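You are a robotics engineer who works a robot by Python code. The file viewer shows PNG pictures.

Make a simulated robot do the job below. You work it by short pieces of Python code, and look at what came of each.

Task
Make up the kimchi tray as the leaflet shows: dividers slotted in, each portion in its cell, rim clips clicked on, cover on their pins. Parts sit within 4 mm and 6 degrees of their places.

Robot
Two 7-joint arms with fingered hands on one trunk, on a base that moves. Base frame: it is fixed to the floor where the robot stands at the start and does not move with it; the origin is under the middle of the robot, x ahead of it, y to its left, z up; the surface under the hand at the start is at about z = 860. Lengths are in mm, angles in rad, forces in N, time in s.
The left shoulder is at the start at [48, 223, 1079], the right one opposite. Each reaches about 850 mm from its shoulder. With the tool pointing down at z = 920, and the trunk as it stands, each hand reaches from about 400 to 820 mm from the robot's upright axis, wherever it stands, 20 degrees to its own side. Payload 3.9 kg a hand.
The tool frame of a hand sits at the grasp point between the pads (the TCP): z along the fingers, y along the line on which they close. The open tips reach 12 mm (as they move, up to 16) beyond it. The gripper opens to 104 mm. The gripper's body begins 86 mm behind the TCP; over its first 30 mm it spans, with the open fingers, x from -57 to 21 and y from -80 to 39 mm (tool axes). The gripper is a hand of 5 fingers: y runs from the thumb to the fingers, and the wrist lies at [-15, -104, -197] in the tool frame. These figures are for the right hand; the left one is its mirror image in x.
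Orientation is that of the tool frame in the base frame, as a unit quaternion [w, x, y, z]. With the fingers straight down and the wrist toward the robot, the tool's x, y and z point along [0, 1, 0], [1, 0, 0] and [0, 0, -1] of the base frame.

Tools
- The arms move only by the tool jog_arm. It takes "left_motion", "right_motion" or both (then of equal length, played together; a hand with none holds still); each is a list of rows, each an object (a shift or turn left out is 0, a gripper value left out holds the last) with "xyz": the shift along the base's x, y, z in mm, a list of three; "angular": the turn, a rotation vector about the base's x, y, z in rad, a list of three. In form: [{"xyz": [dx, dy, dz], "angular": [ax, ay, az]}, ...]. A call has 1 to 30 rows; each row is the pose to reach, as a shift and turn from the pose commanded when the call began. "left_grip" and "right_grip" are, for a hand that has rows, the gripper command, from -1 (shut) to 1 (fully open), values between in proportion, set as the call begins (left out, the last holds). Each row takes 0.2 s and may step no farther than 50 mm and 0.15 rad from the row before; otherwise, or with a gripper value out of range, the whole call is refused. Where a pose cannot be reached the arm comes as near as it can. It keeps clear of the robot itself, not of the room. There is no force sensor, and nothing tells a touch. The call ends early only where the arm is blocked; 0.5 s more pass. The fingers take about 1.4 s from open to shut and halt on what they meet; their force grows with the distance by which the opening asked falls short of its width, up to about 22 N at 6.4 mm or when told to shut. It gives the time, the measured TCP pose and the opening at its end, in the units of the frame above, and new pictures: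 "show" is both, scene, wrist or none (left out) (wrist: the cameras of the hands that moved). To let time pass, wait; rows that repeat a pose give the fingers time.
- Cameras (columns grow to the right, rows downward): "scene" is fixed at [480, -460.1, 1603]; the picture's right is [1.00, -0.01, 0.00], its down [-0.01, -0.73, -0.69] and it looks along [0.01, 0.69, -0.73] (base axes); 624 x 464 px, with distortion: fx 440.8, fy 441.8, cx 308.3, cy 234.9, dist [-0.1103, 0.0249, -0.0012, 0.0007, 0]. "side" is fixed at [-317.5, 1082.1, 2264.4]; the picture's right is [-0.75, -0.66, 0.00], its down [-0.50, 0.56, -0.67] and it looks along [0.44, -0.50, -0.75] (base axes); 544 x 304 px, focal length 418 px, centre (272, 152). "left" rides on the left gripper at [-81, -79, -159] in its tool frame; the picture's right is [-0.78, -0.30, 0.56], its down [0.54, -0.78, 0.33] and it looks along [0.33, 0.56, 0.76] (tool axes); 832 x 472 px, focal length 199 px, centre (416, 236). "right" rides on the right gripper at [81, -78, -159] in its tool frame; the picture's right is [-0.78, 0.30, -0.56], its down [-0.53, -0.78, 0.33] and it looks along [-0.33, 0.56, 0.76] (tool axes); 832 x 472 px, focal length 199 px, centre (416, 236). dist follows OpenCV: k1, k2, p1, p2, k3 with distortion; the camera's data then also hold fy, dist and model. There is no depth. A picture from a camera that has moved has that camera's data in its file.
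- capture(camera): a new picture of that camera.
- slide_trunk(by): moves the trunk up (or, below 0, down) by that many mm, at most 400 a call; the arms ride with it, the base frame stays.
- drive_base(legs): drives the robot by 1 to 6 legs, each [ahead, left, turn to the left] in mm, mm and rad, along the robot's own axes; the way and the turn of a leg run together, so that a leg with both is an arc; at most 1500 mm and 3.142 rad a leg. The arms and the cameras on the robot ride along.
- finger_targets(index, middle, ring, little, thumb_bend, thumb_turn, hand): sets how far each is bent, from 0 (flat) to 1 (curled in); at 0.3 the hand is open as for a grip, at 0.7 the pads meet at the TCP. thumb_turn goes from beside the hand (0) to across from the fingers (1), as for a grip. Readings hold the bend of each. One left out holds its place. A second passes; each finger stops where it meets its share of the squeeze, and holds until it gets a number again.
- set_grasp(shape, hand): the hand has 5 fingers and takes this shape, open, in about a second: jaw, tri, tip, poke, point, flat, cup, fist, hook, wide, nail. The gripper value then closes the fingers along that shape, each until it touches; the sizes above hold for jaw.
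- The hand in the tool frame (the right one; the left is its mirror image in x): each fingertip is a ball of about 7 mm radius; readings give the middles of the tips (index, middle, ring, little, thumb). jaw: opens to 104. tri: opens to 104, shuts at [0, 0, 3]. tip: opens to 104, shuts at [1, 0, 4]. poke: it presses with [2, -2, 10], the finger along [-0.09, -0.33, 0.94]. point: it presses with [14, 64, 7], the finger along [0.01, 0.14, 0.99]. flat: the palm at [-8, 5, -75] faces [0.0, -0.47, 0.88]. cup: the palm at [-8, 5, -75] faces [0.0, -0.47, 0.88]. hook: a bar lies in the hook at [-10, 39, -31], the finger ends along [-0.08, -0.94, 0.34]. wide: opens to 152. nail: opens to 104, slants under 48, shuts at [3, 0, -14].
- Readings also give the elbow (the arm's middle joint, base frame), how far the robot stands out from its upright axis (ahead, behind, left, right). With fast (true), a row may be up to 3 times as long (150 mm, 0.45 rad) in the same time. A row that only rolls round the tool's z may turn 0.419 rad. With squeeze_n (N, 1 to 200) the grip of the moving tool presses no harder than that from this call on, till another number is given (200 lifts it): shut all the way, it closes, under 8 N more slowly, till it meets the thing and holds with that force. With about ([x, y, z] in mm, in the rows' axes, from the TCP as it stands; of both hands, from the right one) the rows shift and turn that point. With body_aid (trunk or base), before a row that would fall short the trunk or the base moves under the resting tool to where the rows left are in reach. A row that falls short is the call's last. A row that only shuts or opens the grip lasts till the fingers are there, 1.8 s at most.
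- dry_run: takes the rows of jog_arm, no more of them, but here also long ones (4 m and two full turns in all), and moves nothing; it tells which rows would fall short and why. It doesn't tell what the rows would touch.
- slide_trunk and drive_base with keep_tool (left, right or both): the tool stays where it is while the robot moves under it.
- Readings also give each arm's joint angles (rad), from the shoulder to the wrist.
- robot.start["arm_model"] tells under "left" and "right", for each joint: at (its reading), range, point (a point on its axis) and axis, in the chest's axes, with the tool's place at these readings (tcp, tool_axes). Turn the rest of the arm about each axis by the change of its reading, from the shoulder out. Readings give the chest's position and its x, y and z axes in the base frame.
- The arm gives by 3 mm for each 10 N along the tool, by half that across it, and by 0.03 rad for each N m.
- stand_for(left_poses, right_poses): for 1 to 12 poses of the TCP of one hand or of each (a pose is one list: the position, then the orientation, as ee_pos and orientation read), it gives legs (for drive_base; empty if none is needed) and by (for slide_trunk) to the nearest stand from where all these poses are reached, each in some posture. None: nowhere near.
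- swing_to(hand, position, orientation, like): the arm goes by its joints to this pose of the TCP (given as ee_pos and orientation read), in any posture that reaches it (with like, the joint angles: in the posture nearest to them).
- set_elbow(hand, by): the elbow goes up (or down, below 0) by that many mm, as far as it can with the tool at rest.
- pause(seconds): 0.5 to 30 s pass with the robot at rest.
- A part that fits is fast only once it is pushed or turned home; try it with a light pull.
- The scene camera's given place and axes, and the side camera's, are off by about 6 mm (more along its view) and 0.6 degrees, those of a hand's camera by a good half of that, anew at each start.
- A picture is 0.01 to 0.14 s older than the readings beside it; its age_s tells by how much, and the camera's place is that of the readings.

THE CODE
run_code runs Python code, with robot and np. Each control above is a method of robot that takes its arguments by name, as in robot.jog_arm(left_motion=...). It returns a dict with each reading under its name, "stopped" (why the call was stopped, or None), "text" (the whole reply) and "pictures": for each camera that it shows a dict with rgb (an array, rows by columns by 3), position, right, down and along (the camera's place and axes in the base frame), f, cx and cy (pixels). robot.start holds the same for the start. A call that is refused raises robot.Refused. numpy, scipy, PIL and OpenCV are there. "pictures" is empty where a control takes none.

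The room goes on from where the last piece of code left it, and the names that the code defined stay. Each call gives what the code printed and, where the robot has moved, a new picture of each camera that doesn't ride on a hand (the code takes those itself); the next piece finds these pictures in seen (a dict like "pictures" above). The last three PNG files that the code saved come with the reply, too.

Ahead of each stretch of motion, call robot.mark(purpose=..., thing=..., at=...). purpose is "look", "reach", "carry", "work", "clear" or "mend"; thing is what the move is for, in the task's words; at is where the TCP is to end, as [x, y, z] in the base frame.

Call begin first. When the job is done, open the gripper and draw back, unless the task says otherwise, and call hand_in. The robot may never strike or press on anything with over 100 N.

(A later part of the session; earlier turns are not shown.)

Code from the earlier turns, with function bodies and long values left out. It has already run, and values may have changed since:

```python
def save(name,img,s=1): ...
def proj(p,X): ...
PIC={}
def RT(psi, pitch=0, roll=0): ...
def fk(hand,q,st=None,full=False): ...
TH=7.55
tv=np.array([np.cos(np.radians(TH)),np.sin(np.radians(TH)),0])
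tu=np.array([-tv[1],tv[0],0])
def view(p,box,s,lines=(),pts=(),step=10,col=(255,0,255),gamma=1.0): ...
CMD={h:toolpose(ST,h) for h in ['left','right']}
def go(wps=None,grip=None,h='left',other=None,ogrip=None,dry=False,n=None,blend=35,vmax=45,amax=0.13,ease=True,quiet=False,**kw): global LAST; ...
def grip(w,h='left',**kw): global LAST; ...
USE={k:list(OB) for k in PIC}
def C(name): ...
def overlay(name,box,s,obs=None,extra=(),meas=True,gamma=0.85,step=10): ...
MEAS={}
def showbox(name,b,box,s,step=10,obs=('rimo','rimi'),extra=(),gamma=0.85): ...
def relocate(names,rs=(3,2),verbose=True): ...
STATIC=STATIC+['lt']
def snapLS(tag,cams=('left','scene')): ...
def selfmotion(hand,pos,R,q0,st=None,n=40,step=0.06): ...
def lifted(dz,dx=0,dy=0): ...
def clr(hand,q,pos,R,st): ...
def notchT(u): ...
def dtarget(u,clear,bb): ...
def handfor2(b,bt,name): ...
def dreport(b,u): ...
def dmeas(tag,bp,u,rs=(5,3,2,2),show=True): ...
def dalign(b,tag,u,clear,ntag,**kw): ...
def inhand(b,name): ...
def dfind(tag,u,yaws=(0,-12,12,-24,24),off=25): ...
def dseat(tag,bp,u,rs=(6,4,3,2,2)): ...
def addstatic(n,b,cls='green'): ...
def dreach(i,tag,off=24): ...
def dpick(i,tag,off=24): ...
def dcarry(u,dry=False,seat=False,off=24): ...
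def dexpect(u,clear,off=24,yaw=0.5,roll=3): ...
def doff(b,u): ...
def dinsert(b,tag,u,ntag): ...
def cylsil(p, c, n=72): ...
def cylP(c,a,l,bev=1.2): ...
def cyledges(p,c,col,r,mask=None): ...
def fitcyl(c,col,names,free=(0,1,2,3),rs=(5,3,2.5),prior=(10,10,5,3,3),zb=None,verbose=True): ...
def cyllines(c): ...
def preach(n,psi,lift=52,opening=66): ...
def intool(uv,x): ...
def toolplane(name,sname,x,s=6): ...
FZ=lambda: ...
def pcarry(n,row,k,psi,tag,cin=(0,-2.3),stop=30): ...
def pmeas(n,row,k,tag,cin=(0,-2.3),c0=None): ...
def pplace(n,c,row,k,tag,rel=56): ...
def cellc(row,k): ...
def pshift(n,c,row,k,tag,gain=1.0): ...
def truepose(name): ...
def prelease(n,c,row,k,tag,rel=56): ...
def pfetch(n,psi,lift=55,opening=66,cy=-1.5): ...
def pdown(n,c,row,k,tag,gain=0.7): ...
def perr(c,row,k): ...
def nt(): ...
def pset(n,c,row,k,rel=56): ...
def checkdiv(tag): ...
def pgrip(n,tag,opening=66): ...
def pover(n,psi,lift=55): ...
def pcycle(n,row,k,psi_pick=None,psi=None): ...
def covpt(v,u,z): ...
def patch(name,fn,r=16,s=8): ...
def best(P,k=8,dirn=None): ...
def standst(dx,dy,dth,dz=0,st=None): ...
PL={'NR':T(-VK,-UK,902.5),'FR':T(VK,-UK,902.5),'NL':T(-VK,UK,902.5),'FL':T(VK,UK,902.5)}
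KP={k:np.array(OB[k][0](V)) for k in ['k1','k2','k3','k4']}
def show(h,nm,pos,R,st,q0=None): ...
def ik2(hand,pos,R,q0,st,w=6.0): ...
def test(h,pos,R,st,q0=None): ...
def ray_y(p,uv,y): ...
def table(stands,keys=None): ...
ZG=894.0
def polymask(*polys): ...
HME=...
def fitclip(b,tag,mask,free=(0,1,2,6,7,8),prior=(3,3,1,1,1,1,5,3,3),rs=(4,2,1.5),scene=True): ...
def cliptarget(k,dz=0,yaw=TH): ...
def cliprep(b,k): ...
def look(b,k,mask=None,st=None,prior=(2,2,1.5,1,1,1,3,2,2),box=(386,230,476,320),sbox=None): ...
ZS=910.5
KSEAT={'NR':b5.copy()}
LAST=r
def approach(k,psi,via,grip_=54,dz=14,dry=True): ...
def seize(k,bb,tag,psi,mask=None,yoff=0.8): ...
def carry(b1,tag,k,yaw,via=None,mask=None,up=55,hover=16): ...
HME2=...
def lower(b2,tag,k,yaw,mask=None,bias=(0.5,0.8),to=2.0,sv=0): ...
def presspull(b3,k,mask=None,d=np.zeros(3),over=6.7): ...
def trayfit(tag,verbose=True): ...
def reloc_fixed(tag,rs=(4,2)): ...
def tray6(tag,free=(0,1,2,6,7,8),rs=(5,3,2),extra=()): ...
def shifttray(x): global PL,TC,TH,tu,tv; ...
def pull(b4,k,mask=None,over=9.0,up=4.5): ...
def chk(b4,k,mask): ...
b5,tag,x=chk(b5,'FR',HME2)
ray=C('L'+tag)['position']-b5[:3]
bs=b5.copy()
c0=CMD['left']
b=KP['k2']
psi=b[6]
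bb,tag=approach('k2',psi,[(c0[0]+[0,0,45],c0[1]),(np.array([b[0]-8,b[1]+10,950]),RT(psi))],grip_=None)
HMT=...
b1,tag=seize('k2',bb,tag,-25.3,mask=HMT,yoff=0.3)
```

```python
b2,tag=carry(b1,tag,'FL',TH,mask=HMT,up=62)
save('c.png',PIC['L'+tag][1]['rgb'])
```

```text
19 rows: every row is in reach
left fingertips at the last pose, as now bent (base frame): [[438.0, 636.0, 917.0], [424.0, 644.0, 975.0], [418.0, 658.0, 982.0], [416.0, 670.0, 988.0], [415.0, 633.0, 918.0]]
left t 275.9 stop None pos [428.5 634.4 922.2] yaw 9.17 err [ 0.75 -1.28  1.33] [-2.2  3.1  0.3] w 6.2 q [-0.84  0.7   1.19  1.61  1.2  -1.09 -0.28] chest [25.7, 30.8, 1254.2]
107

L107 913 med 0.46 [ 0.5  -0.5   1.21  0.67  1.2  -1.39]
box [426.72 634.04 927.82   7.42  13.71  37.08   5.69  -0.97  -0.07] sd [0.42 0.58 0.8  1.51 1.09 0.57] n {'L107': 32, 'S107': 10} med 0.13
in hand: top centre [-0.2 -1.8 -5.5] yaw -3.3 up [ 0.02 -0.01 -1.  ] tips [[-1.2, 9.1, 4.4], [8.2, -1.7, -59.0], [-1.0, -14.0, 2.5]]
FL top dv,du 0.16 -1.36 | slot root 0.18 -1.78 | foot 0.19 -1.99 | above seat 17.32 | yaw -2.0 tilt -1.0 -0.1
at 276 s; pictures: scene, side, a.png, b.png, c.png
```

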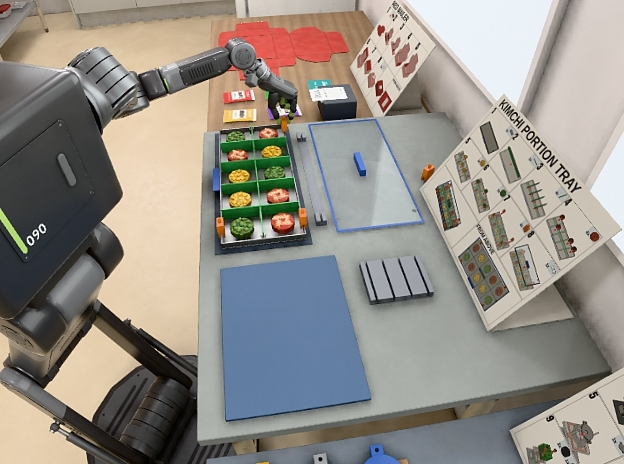

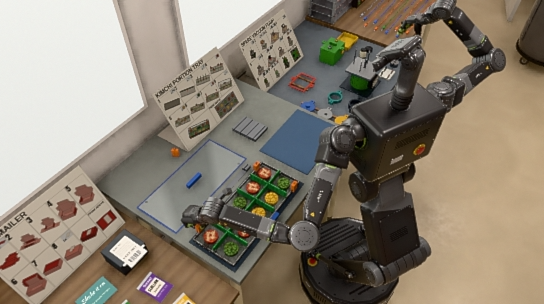

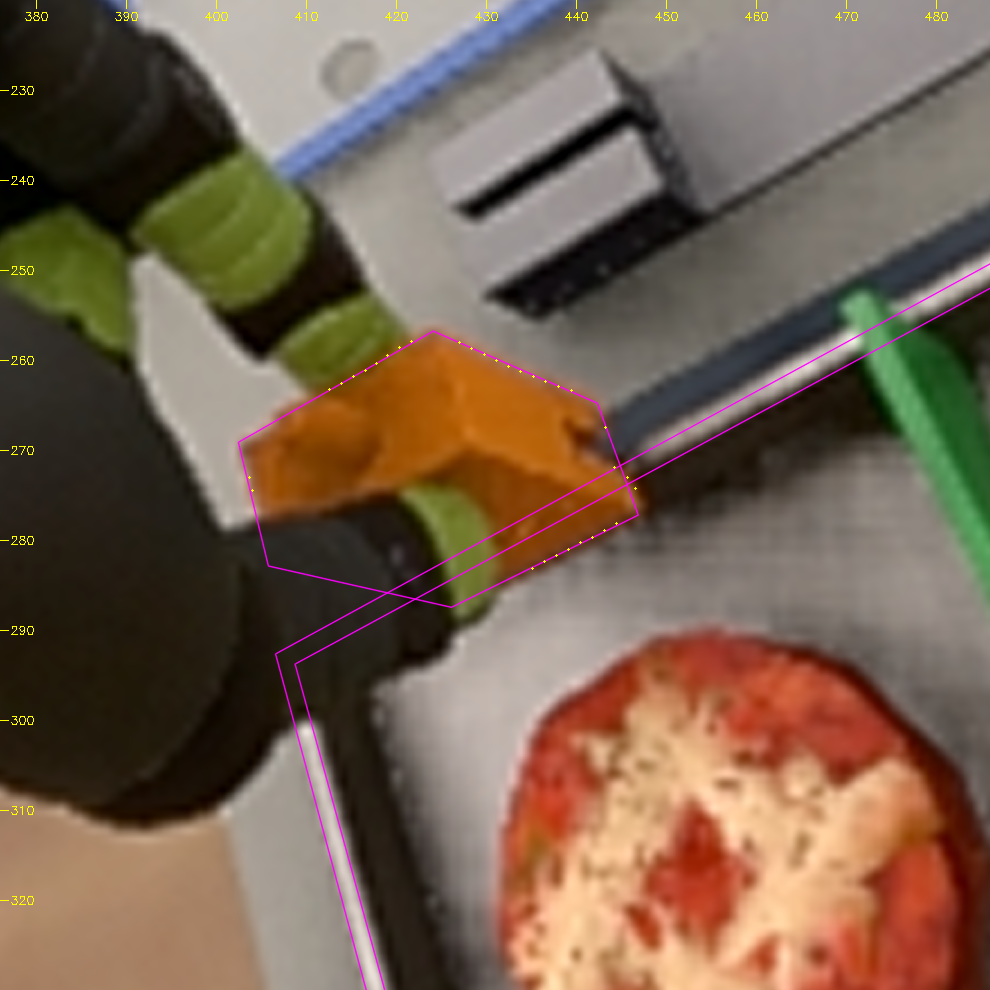

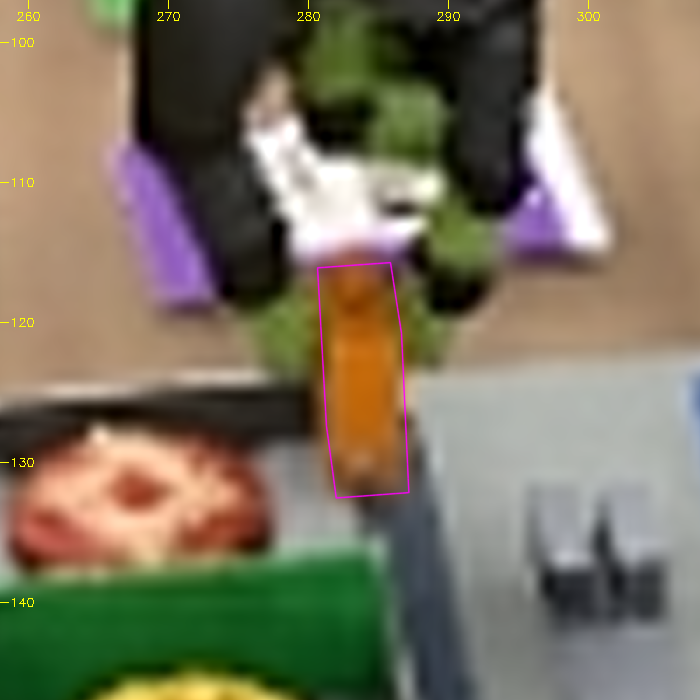

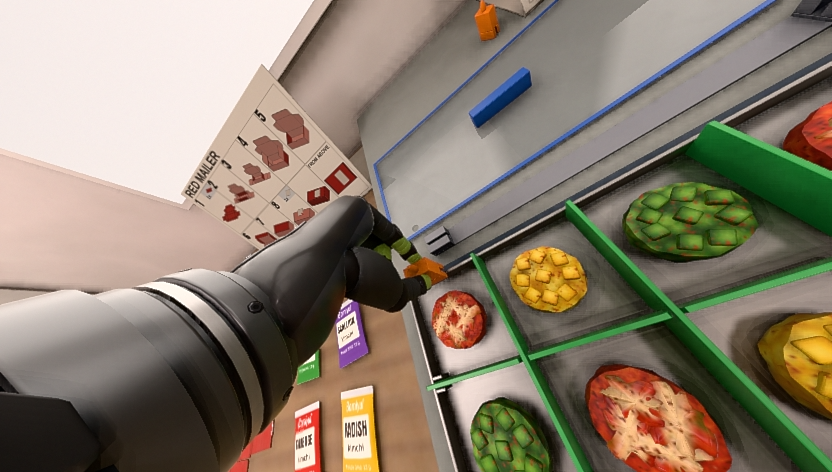

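```python
print(LAST['left_elbow'],fk('left',np.array(LAST['left_joint angles']),LAST,True)[2].round(0))
reloc_fixed('107');x=tray6('107');x=tray6('107',(0,1,6))
checkdiv('107')
for o in STATIC:
    if ('L107',o) in MEAS: print(o,len(MEAS[('L107',o)][0]),end=' ')
bb=fitclip(b2,'107',HMT,prior=(2,2,1,1,1,1,3,2,2));cliprep(bb,'FL')
save('a.png',overlay('L107',(400,150,832,472),3,obs=['rimo','rimi','lt','x1','x2','x3','x4','mat'],meas=False,step=20))
```

```text
[55.1, 495.9, 1088.0] [[ 114.  160. 1255.]
 [ 138.  225. 1255.]
 [ 107.  304. 1204.]
 [  53.  495. 1089.]
 [ 135.  550. 1093.]
 [ 321.  632. 1121.]
 [ 354.  637. 1078.]]

L107 119 med 0.08 [-0.1   0.08  0.38 -0.18 -0.51  0.3 ]
107 tray dv -0.12 du -0.40 dz 0.40 yaw -0.105 tilt -0.086 -0.240 sd [0.17 0.49 0.58 0.03 0.06 0.15] med 0.10
107 tray dv 0.19 du -0.36 dz 0.00 yaw -0.068 tilt 0.000 0.000 sd [0.03 0.06 0.02] med 0.11
x1 yaw -0.4 lean -0.2 u -0.4 152 | x2 yaw -0.1 lean -1.5 u -0.2 232 | x3 yaw 0.1 lean 0.2 u 1.3 102 | x4 yaw 0.2 lean 0.7 u -0.5 0 | 
mat 31 board 0 cover 69 k4 19 box [426.3  634.65 927.05   7.42  13.71  37.08   5.16  -1.21  -0.13] sd [0.51 0.64 1.01 1.44 1.02 0.59] n {'L107': 33, 'S107': 10} med 0.13
FL top dv,du -0.17 -0.70 | slot root -0.14 -1.23 | foot -0.12 -1.49 | above seat 16.55 | yaw -2.6 tilt -1.2 -0.1
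at 276 s; pictures: a.png
```

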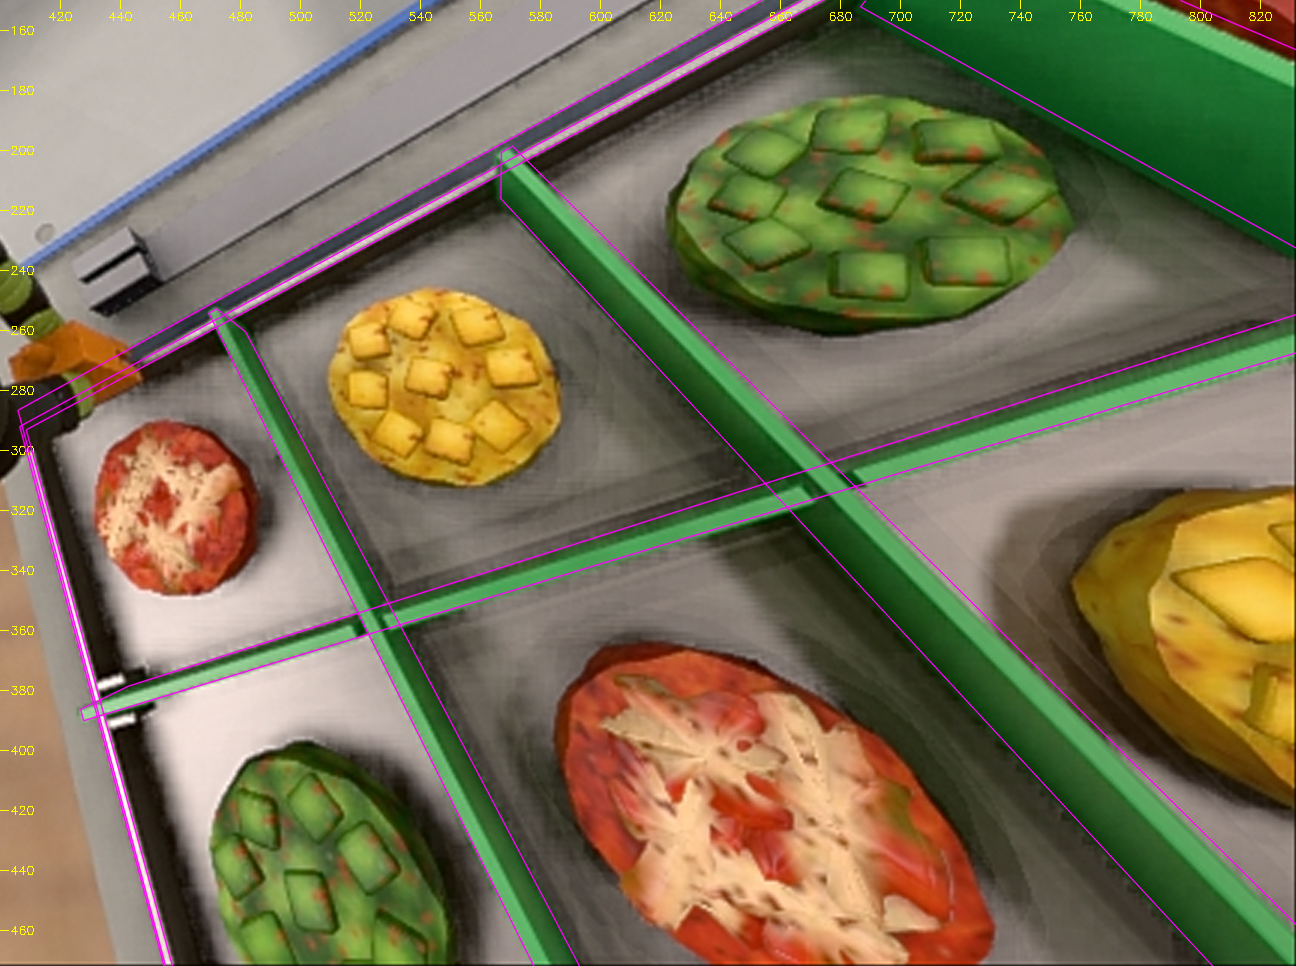

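```python
xx=np.zeros(9);xx[:2]=(0.15*tv-0.2*tu)[:2];xx[6]=-0.05;shifttray(xx)
for o in ['lt','x1','x2','x3','x4']:
    if o in STATIC: STATIC.remove(o)
n='L107';USE[n]=list(STATIC);relocate([n],(3,2))
bb=fitclip(bb,'107',HMT,prior=(2,2,1,1,1,1,3,2,2));cliprep(bb,'FL');inhand(bb,n)
b3,tag=lower(bb,'107','FL',TH,HMT,bias=(-0.6,0),sv=0.2,to=2.5)
```

```text
L107 387 med 0.08 [-0.17  0.17  0.48 -0.22 -0.39  0.38]
box [426.4  634.98 926.74   7.42  13.71  37.08   5.09  -1.4   -0.02] sd [0.42 0.55 0.79 1.41 1.02 0.57] n {'L107': 33, 'S107': 10} med 0.12
FL top dv,du -0.34 -0.10 | slot root -0.36 -0.71 | foot -0.37 -1.01 | above seat 16.24 | yaw -2.6 tilt -1.4 -0.0
in hand: top centre [ 0.  -1.5 -5.1] yaw -4.0 up [ 0.02 -0.   -1.  ] tips [[-1.2, 9.1, 4.4], [8.2, -1.7, -59.0], [-1.0, -14.0, 2.5]]
left t 277.3 stop None pos [428.5 635.6 909.7] yaw 11.70 err [ 0.25 -0.39  1.57] [-0.1 -1.7 -0.5] w 6.2 q [-0.82  0.68  1.15  1.62  1.14 -1.05 -0.23] chest [25.5, 30.7, 1254.2]
108

L108 363 med 0.09 [ 0.16 -0.55  0.12 -0.87 -0.59  0.49]
box [427.07 635.85 913.73   7.42  13.71  37.08   7.23  -1.88  -0.06] sd [0.46 0.68 0.91 1.48 1.1  0.6 ] n {'L108': 32, 'S108': 10} med 0.12
in hand: top centre [ 0.2 -1.5 -5.1] yaw -4.4 up [ 0.05  0.   -1.  ] tips [[-1.2, 9.1, 4.4], [8.2, -1.7, -59.0], [-0.1, -14.4, 2.9]]
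FL top dv,du 0.44 0.67 | slot root 0.46 -0.16 | foot 0.47 -0.55 | above seat 3.23 | yaw -0.4 tilt -1.9 -0.1
at 277 s; pictures: scene, side, a.png, b.png
```

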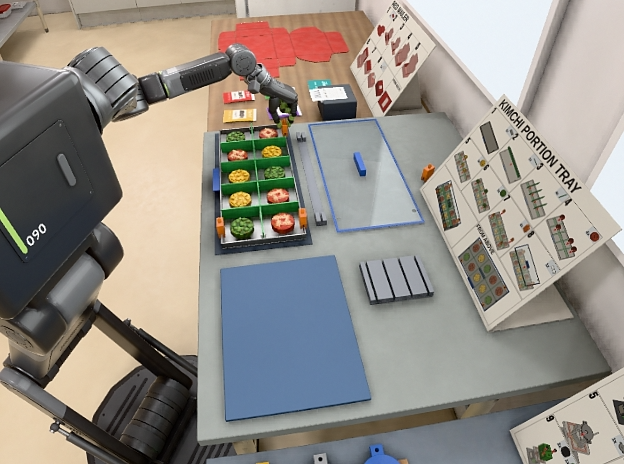

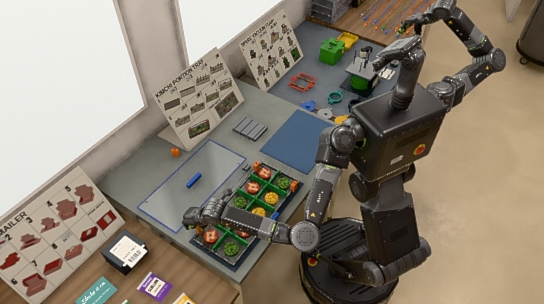

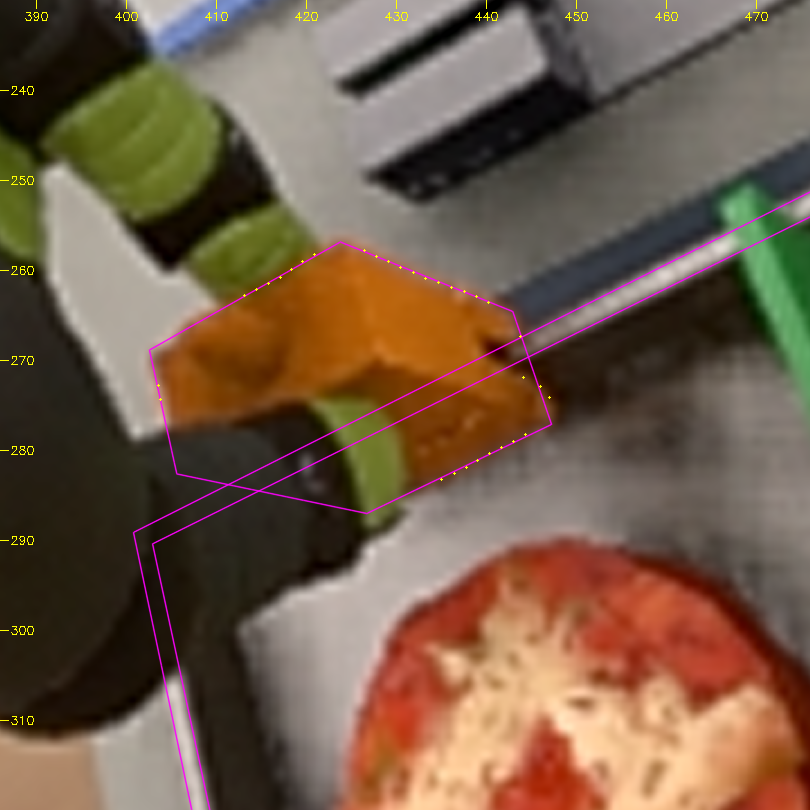

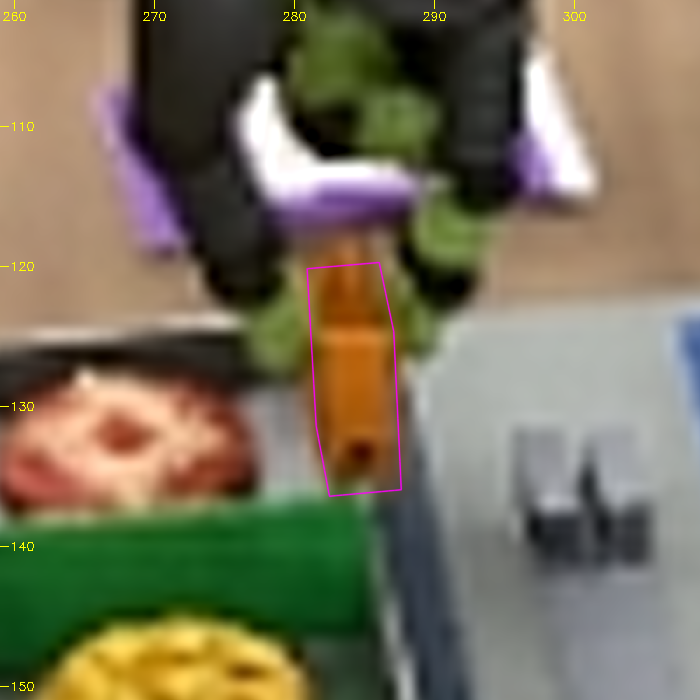

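```python
b4,tag=presspull(b3,'FL',HMT,d=-0.2*tv,over=9.0)
print(LAST['left_fingertips'])
err=truepose('L'+tag)[0][2]-CMD['left'][0][2]
if abs(b4[2]-ZS)<1.8 and max(abs(b4[7]),abs(b4[8]))<3.5:
    b5,tag,x=pull(b4,'FL',HMT,over=err,up=6.0)
```

```text
left t 278.5 stop None pos [429.6 636.8 904.5] yaw 11.85 err [1.54 0.83 8.6 ] [ 2.1 -8.6  2.2] w 6.4 q [-0.81  0.67  1.14  1.61  1.13 -1.03 -0.24] chest [24.0, 30.0, 1253.4]
109

L109 359 med 0.10 [-0.49 -0.97 -0.55 -1.   -0.56  0.88]
box [427.09 636.1  909.94   7.42  13.71  37.08   6.95  -1.36  -0.12] sd [0.53 0.7  1.07 1.68 1.15 0.66] n {'L109': 29, 'S109': 10} med 0.15
in hand: top centre [ 1.1 -1.3 -5.5] yaw -4.8 up [ 0.04  0.01 -1.  ] tips [[-1.2, 9.1, 4.4], [8.2, -1.7, -59.0], [-0.1, -14.4, 2.9]]
FL top dv,du 0.50 0.92 | slot root 0.54 0.33 | foot 0.56 0.04 | above seat -0.56 | yaw -0.7 tilt -1.4 -0.1
true z - cmd 8.480064578190081
[[-1.2, 9.1, 4.4], [8.2, -1.7, -59.0], [25.2, -4.4, -65.0], [36.8, -5.6, -70.6], [-0.1, -14.4, 2.9]]
left t 279.0 stop None pos [428.9 635.8 904.7] yaw 11.70 err [ 0.84 -0.17  0.32] [-0.1 -1.7 -0.5] w 6.2 q [-0.81  0.68  1.14  1.61  1.13 -1.05 -0.23] chest [25.3, 32.0, 1254.5]
left t 280.3 stop None pos [429.8 637.1 909.3] yaw 11.69 err [ 1.74  1.13 -1.08] [-1.3 -3.3 -0.5] w 7.7 q [-0.82  0.68  1.15  1.62  1.14 -1.05 -0.23] chest [26.3, 31.1, 1254.4]
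110

L110 107 med 0.05 [ 0.21  0.29  0.21  0.17 -0.25  0.34]
110 tray dv -0.39 du -0.82 dz 0.64 yaw -0.018 tilt -0.184 -0.275 sd [0.16 0.45 0.51 0.03 0.05 0.14] med 0.08
box [427.26 635.92 908.92   7.42  13.71  37.08   6.78  -1.79  -0.09] sd [0.53 0.74 1.15 1.38 1.05 0.59] n {'L110': 34, 'S110': 10} med 0.10
in hand: top centre [ 0.2 -1.6 -0.5] yaw -4.9 up [ 0.04  0.   -1.  ] tips [[-0.8, 10.4, 3.2], [8.1, -2.7, -57.0], [-2.2, -15.6, 2.7]]
FL top dv,du 0.63 0.71 | slot root 0.66 -0.07 | foot 0.67 -0.45 | above seat -1.58 | yaw -0.9 tilt -1.8 -0.1
true z - cmd -1.9982388940508145
at 280 s; pictures: scene, side, a.png, b.png
```

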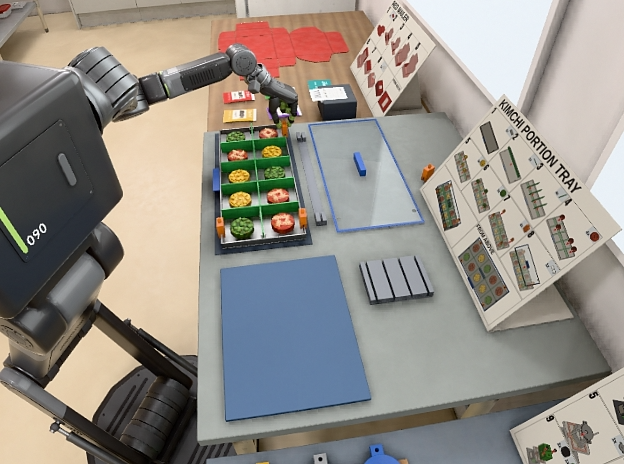

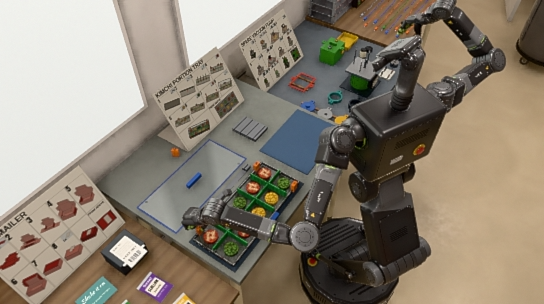

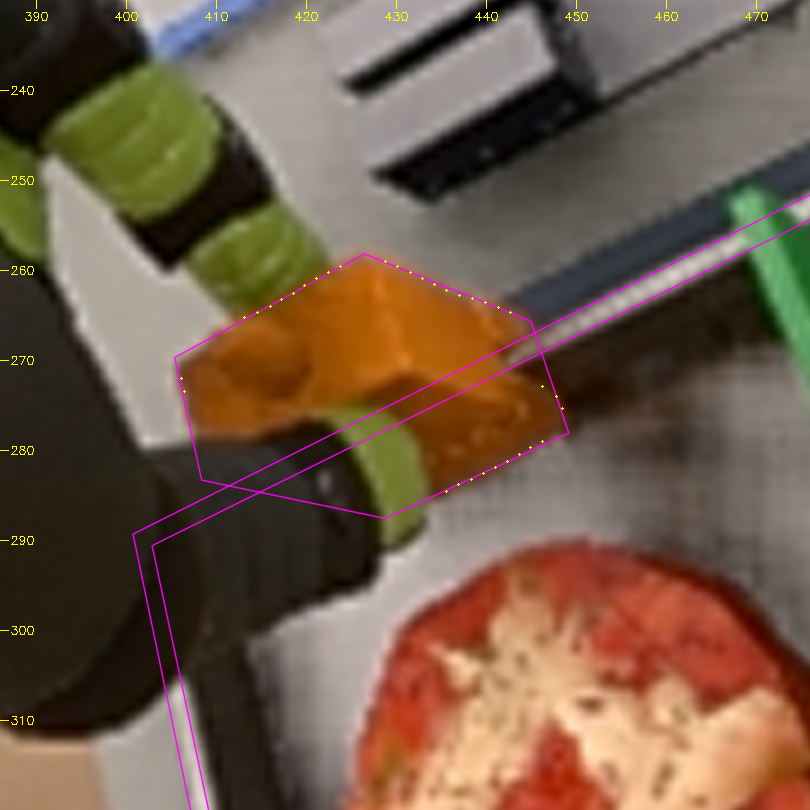

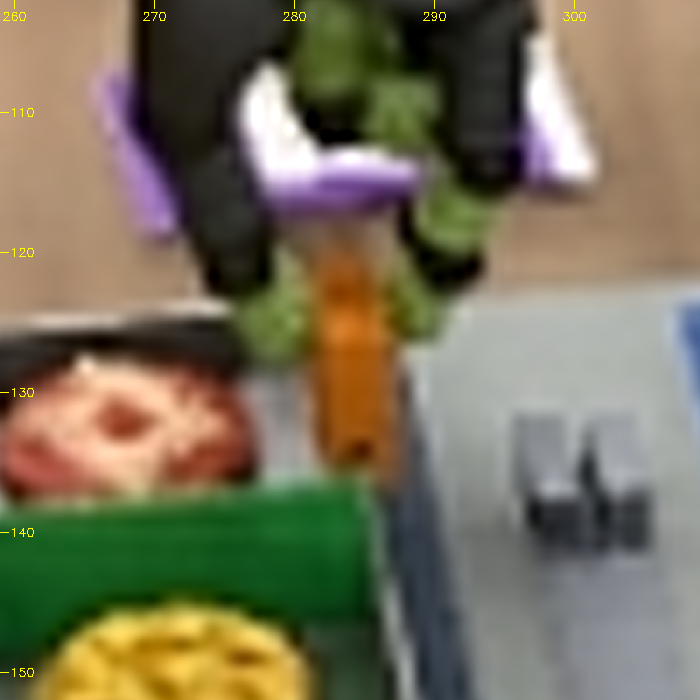

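```python
ray=C('L'+tag)['position']-b5[:3];bs=b5.copy();bs[:3]-=ray*(b5[2]-910.5)/ray[2];bs[7:9]=0;bs[6]=TH;cliprep(bs,'FL')
KSEAT['FL']=bs;addstatic('cFL',bs,'orange')
c0=CMD['left']
b=KP['k4'];psi=b[6]+90
via=[(c0[0]+[0,0,45],c0[1]),(np.array([b[0]-14,b[1]+8,945]),RT(psi))]
r=go(via+[(np.array([b[0],b[1],ZG]),RT(psi))],dry=True,blend=25)
if 'every row is in reach' in r['text']:
    robot.mark(purpose='clear',thing='rim clip',at=[float(x) for x in c0[0]+[0,0,45]])
    grip(30,squeeze_n=200)
    bb,tag=approach('k4',psi,via,grip_=50,dry=False)
    print(LAST['left_elbow'])
```

```text
FL top dv,du -0.11 -0.19 | slot root -0.11 -0.19 | foot -0.11 -0.19 | above seat 0.00 | yaw 0.0 tilt 0.0 0.0
13 rows: every row is in reach
left fingertips at the last pose, as now bent (base frame): [[814.0, 445.0, 890.0], [798.0, 446.0, 951.0], [787.0, 459.0, 958.0], [779.0, 468.0, 963.0], [793.0, 430.0, 891.0]]
left t 282.0 stop None pos [429.1 636.2 910.4] yaw 11.69 err [1.04 0.23 0.02] [-1.3 -3.3 -0.5] w 29.4 q [-0.82  0.68  1.16  1.62  1.14 -1.06 -0.23] chest [26.8, 31.1, 1253.9]
tips [[0.3, 21.8, 3.6], [8.7, -3.3, -48.5], [25.3, -6.7, -56.0], [35.2, -7.0, -62.7], [-0.5, -22.7, 2.6]]
left t 285.9 stop None pos [805.7 440.3 908.3] yaw 33.44 err [ 2.22 -0.35  0.3 ] [ 3.5 -1.9 -4.2] w 48.3 q [ 0.91  0.77 -0.37  0.65  0.38 -1.02  0.64] chest [29.0, 31.8, 1254.5]
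111

L111 77 med 0.26 [-0.39  0.21  0.25  0.04  0.08  0.39]
box [803.73 440.09 900.27   7.42  13.71  37.08 -53.37   0.     0.  ] sd [0.16 0.17 1.05] n {'L111': 57, 'S111': 15} med 0.22
in hand: top centre [ 0.4 -1.2  7.7] yaw -86.9 up [ 0.  0. -1.] tips [[0.7, 32.1, 4.0], [9.0, -3.7, -46.4], [-0.8, -32.5, 3.2]]
[804.97 440.43 908.02] 33.48173619850434
[408.6, 362.5, 1118.5]
at 286 s; pictures: scene, side, a.png, b.png
```

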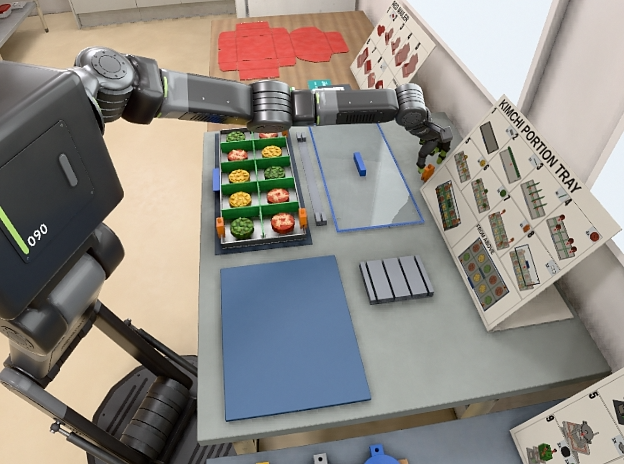

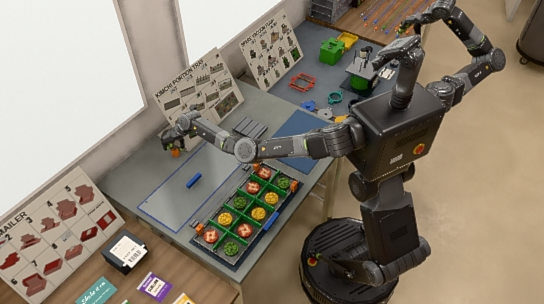

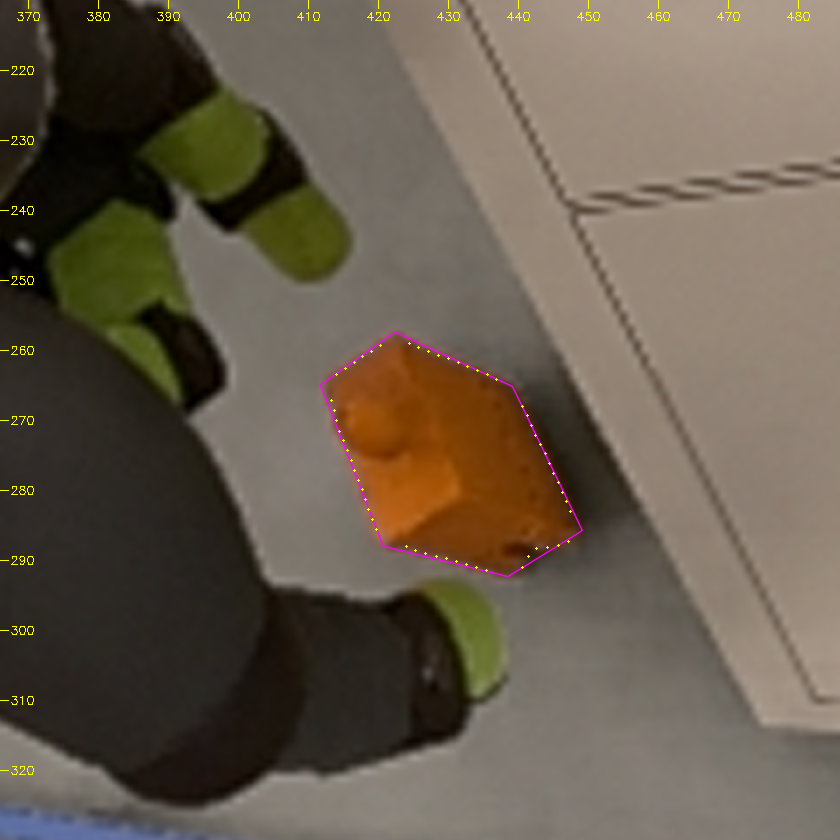

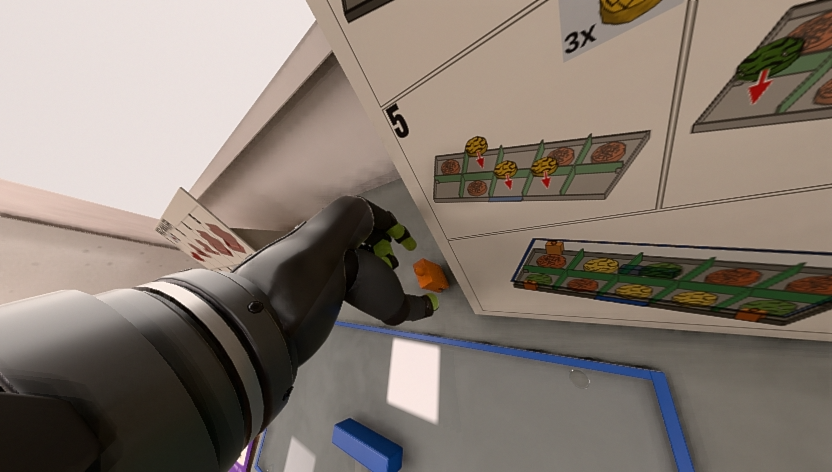

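```python
HME3=polymask([(395,281),(412,281),(418,277),(428,275),(436,281),(438,297),(428,310),(395,310)],[(398,261),(410,260),(412,273),(400,275)])
b1,tag=seize('k4',bb,tag,36.0,mask=HME3,yoff=0.3)
```

```text
left t 286.8 stop None pos [802.2 440.3 896.5] yaw 36.36 err [-0.16 -0.35  2.52] [ 0.8 -1.9  2.8] w 48.3 q [ 0.92  0.74 -0.38  0.61  0.35 -1.01  0.7 ] chest [29.1, 31.7, 1254.5]

L112 97 med 0.37 [ 0.37 -0.04  0.01  0.05 -0.24  0.82]
in hand: top centre [-0.3  0.1 -4.7] yaw -89.5 up [-0. -0. -1.] tips [[0.7, 32.1, 4.0], [9.0, -3.7, -46.4], [-0.8, -32.5, 3.2]]
left t 288.5 stop None pos [802.  440.7 896.5] yaw 36.36 err [-0.36  0.05  2.52] [ 0.8 -1.9  2.8] w 18.8 q [ 0.92  0.74 -0.38  0.61  0.35 -1.01  0.69] chest [29.0, 31.8, 1254.5]
tips [[0.4, 15.8, 4.5], [8.2, -2.2, -52.0], [24.1, -7.5, -60.2], [35.6, -7.6, -66.2], [-1.2, -21.7, 2.1]]
113

L113 68 med 0.31 [ 0.25  0.    0.01  0.1  -0.1   0.41]
box [802.66 440.1  900.24   7.42  13.71  37.08 -52.65  -0.37  -0.01] sd [0.32 0.43 0.3  1.15 0.99 0.6 ] n {'L113': 38, 'S113': 10} med 0.20
in hand: top centre [-0.5 -1.7 -4.6] yaw -89.1 up [-0.  0. -1.] tips [[0.4, 15.8, 4.5], [8.2, -2.2, -52.0], [-1.2, -21.7, 2.1]]
at 288 s; pictures: scene, side, a.png
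```

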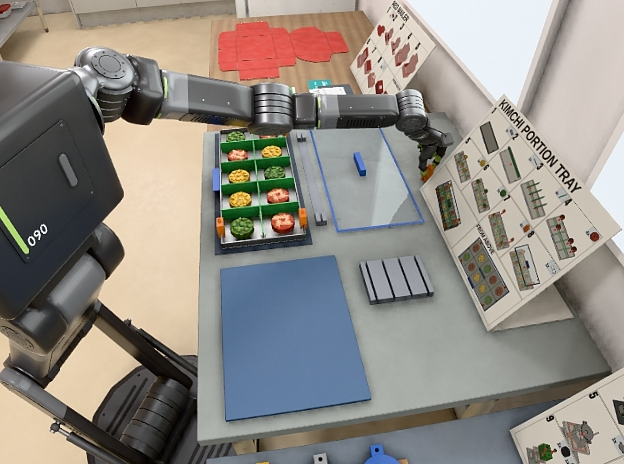

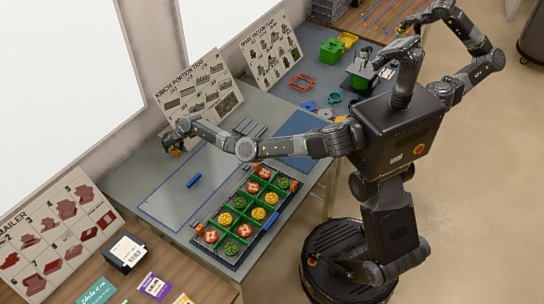

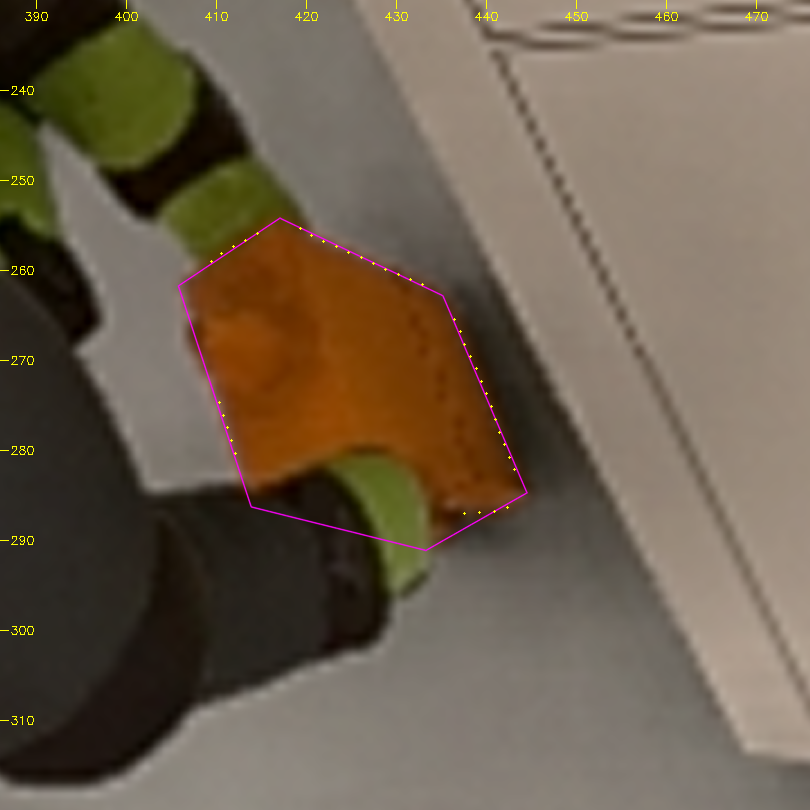

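```python
show('left','NL+',PL['NL'],RT(TH+90),LAST,np.array(LAST['left_joint angles']));show('left','NL-',PL['NL'],RT(TH-90),LAST,np.array(LAST['left_joint angles']))
b2,tag=carry(b1,tag,'NL',TH,mask=HME,up=62)
if tag: save('c.png',PIC['L'+tag][1]['rgb']);print(LAST['left_elbow'])
```

```text
left NL+ err 0 margin 0.31 clr 106 q [-0.62  0.17  1.25  2.16  0.11 -1.7   1.05] elbow [ -4. 360. 993.]
left NL- err 0 margin 0.12 clr 58 q [-0.99  0.68  1.27  1.31  1.68 -1.89 -2.08] elbow [  28.  502. 1118.]
17 rows: every row is in reach
left fingertips at the last pose, as now bent (base frame): [[240.0, 627.0, 918.0], [234.0, 608.0, 974.0], [218.0, 602.0, 982.0], [207.0, 600.0, 988.0], [245.0, 591.0, 919.0]]
left t 292.9 stop None pos [240.7 610.4 921.7] yaw 96.54 err [ 0.46 -1.14  0.34] [ 2.9 -3.5  0.4] w 18.4 q [-0.89  0.28  1.2   2.19  0.31 -1.68  1.29] chest [25.6, 30.6, 1252.1]
114

L114 402 med 0.10 [ 1.04 -1.55 -1.49 -1.   -0.11 -0.4 ]
box [240.87 609.21 925.32   7.42  13.71  37.08   6.8   -0.79   0.02] sd [0.57 0.61 0.87 1.   1.21 0.55] n {'L114': 39, 'S114': 4} med 0.09
in hand: top centre [-0.5 -0.9 -3.5] yaw -89.6 up [-0.01  0.01 -1.  ] tips [[0.4, 15.8, 4.5], [8.6, -1.9, -58.9], [-0.7, -19.6, 2.5]]
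NL top dv,du -0.55 -0.90 | slot root -0.57 -1.25 | foot -0.57 -1.41 | above seat 14.82 | yaw -0.9 tilt -0.8 0.0
[-41.1, 409.0, 1052.6]
at 293 s; pictures: scene, side, a.png, b.png, c.png
```

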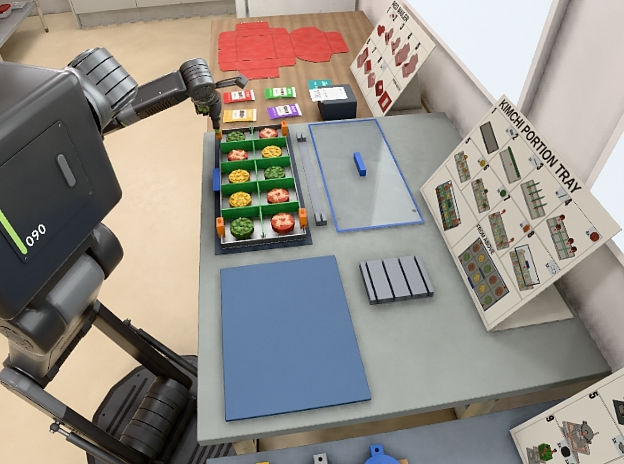

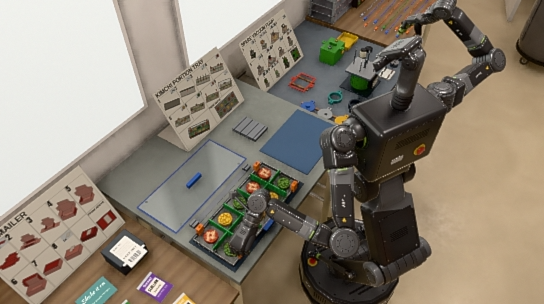

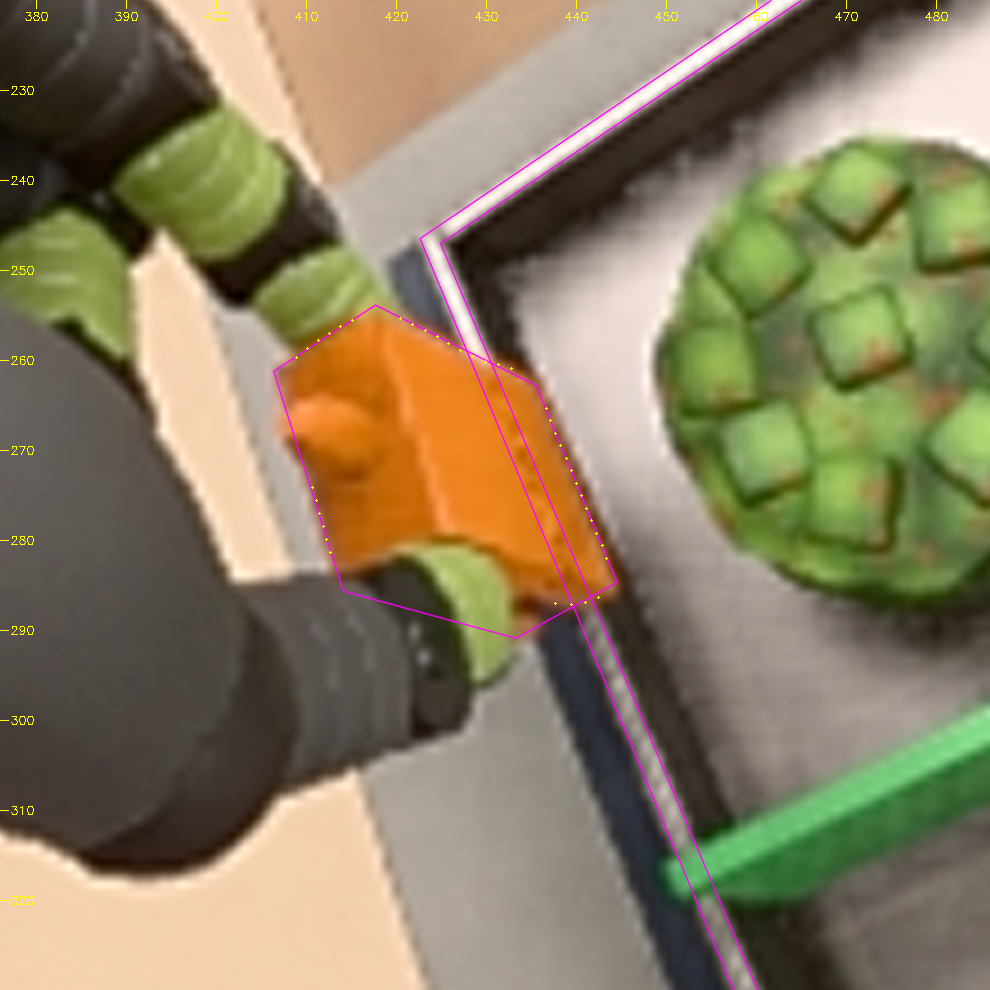

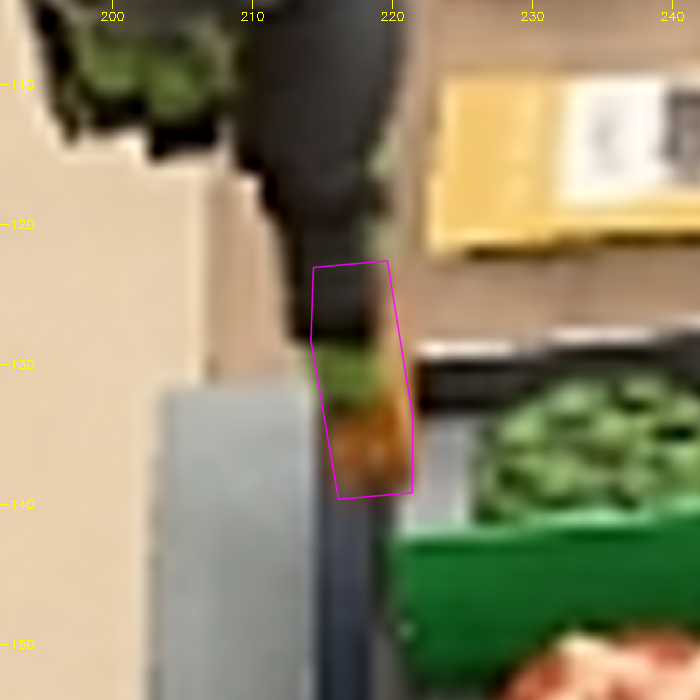

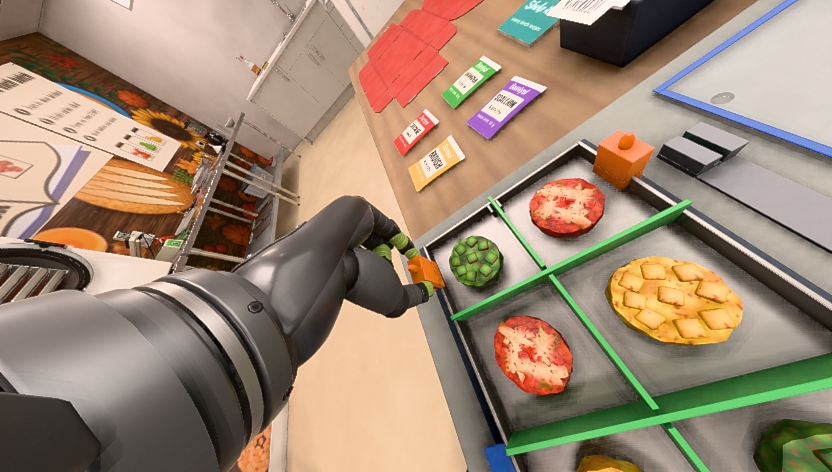

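```python
def alongray(b,tag,zin):
    tp,tR=truepose('L'+tag);ray=C('L'+tag)['position']-b[:3];b=b.copy()
    z=(tR.T@(b[:3]-tp))[2];b[:3]+=ray*(zin-z)/(tR.T@ray)[2];return b
bq=alongray(b2,tag,-4.5);cliprep(bq,'NL')
b3,tag=lower(bq,tag,'NL',TH,HME,bias=(-0.5,-0.3),to=2.5)
b3=alongray(b3,tag,-4.5);cliprep(b3,'NL')
```

```text
NL top dv,du -0.05 -1.43 | slot root -0.07 -1.77 | foot -0.07 -1.94 | above seat 15.82 | yaw -0.9 tilt -0.8 0.0
left t 294.2 stop None pos [240.7 611.8 908.9] yaw 97.34 err [ 0.6  -1.17 -0.15] [ 3.3 -0.1 -0.8] w 18.4 q [-0.87  0.27  1.17  2.17  0.27 -1.66  1.31] chest [25.6, 30.6, 1252.1]
115

L115 404 med 0.13 [-0.06  0.13 -1.4   0.48  0.39  0.29]
box [241.34 610.94 913.56   7.42  13.71  37.08   7.92  -0.11   0.97] sd [0.71 0.72 1.11 0.99 1.07 0.59] n {'L115': 38, 'S115': 2} med 0.11
in hand: top centre [-0.7 -1.1 -3.9] yaw -89.4 up [-0.03  0.01 -1.  ] tips [[0.4, 15.8, 4.5], [8.6, -1.9, -58.9], [-0.7, -19.6, 2.5]]
NL top dv,du 0.14 0.76 | slot root -0.28 0.71 | foot -0.48 0.68 | above seat 3.06 | yaw 0.3 tilt -0.1 1.0
NL top dv,du 0.45 0.44 | slot root 0.03 0.39 | foot -0.18 0.37 | above seat 3.66 | yaw 0.3 tilt -0.1 1.0
at 294 s; pictures: scene, side, a.png, b.png
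```

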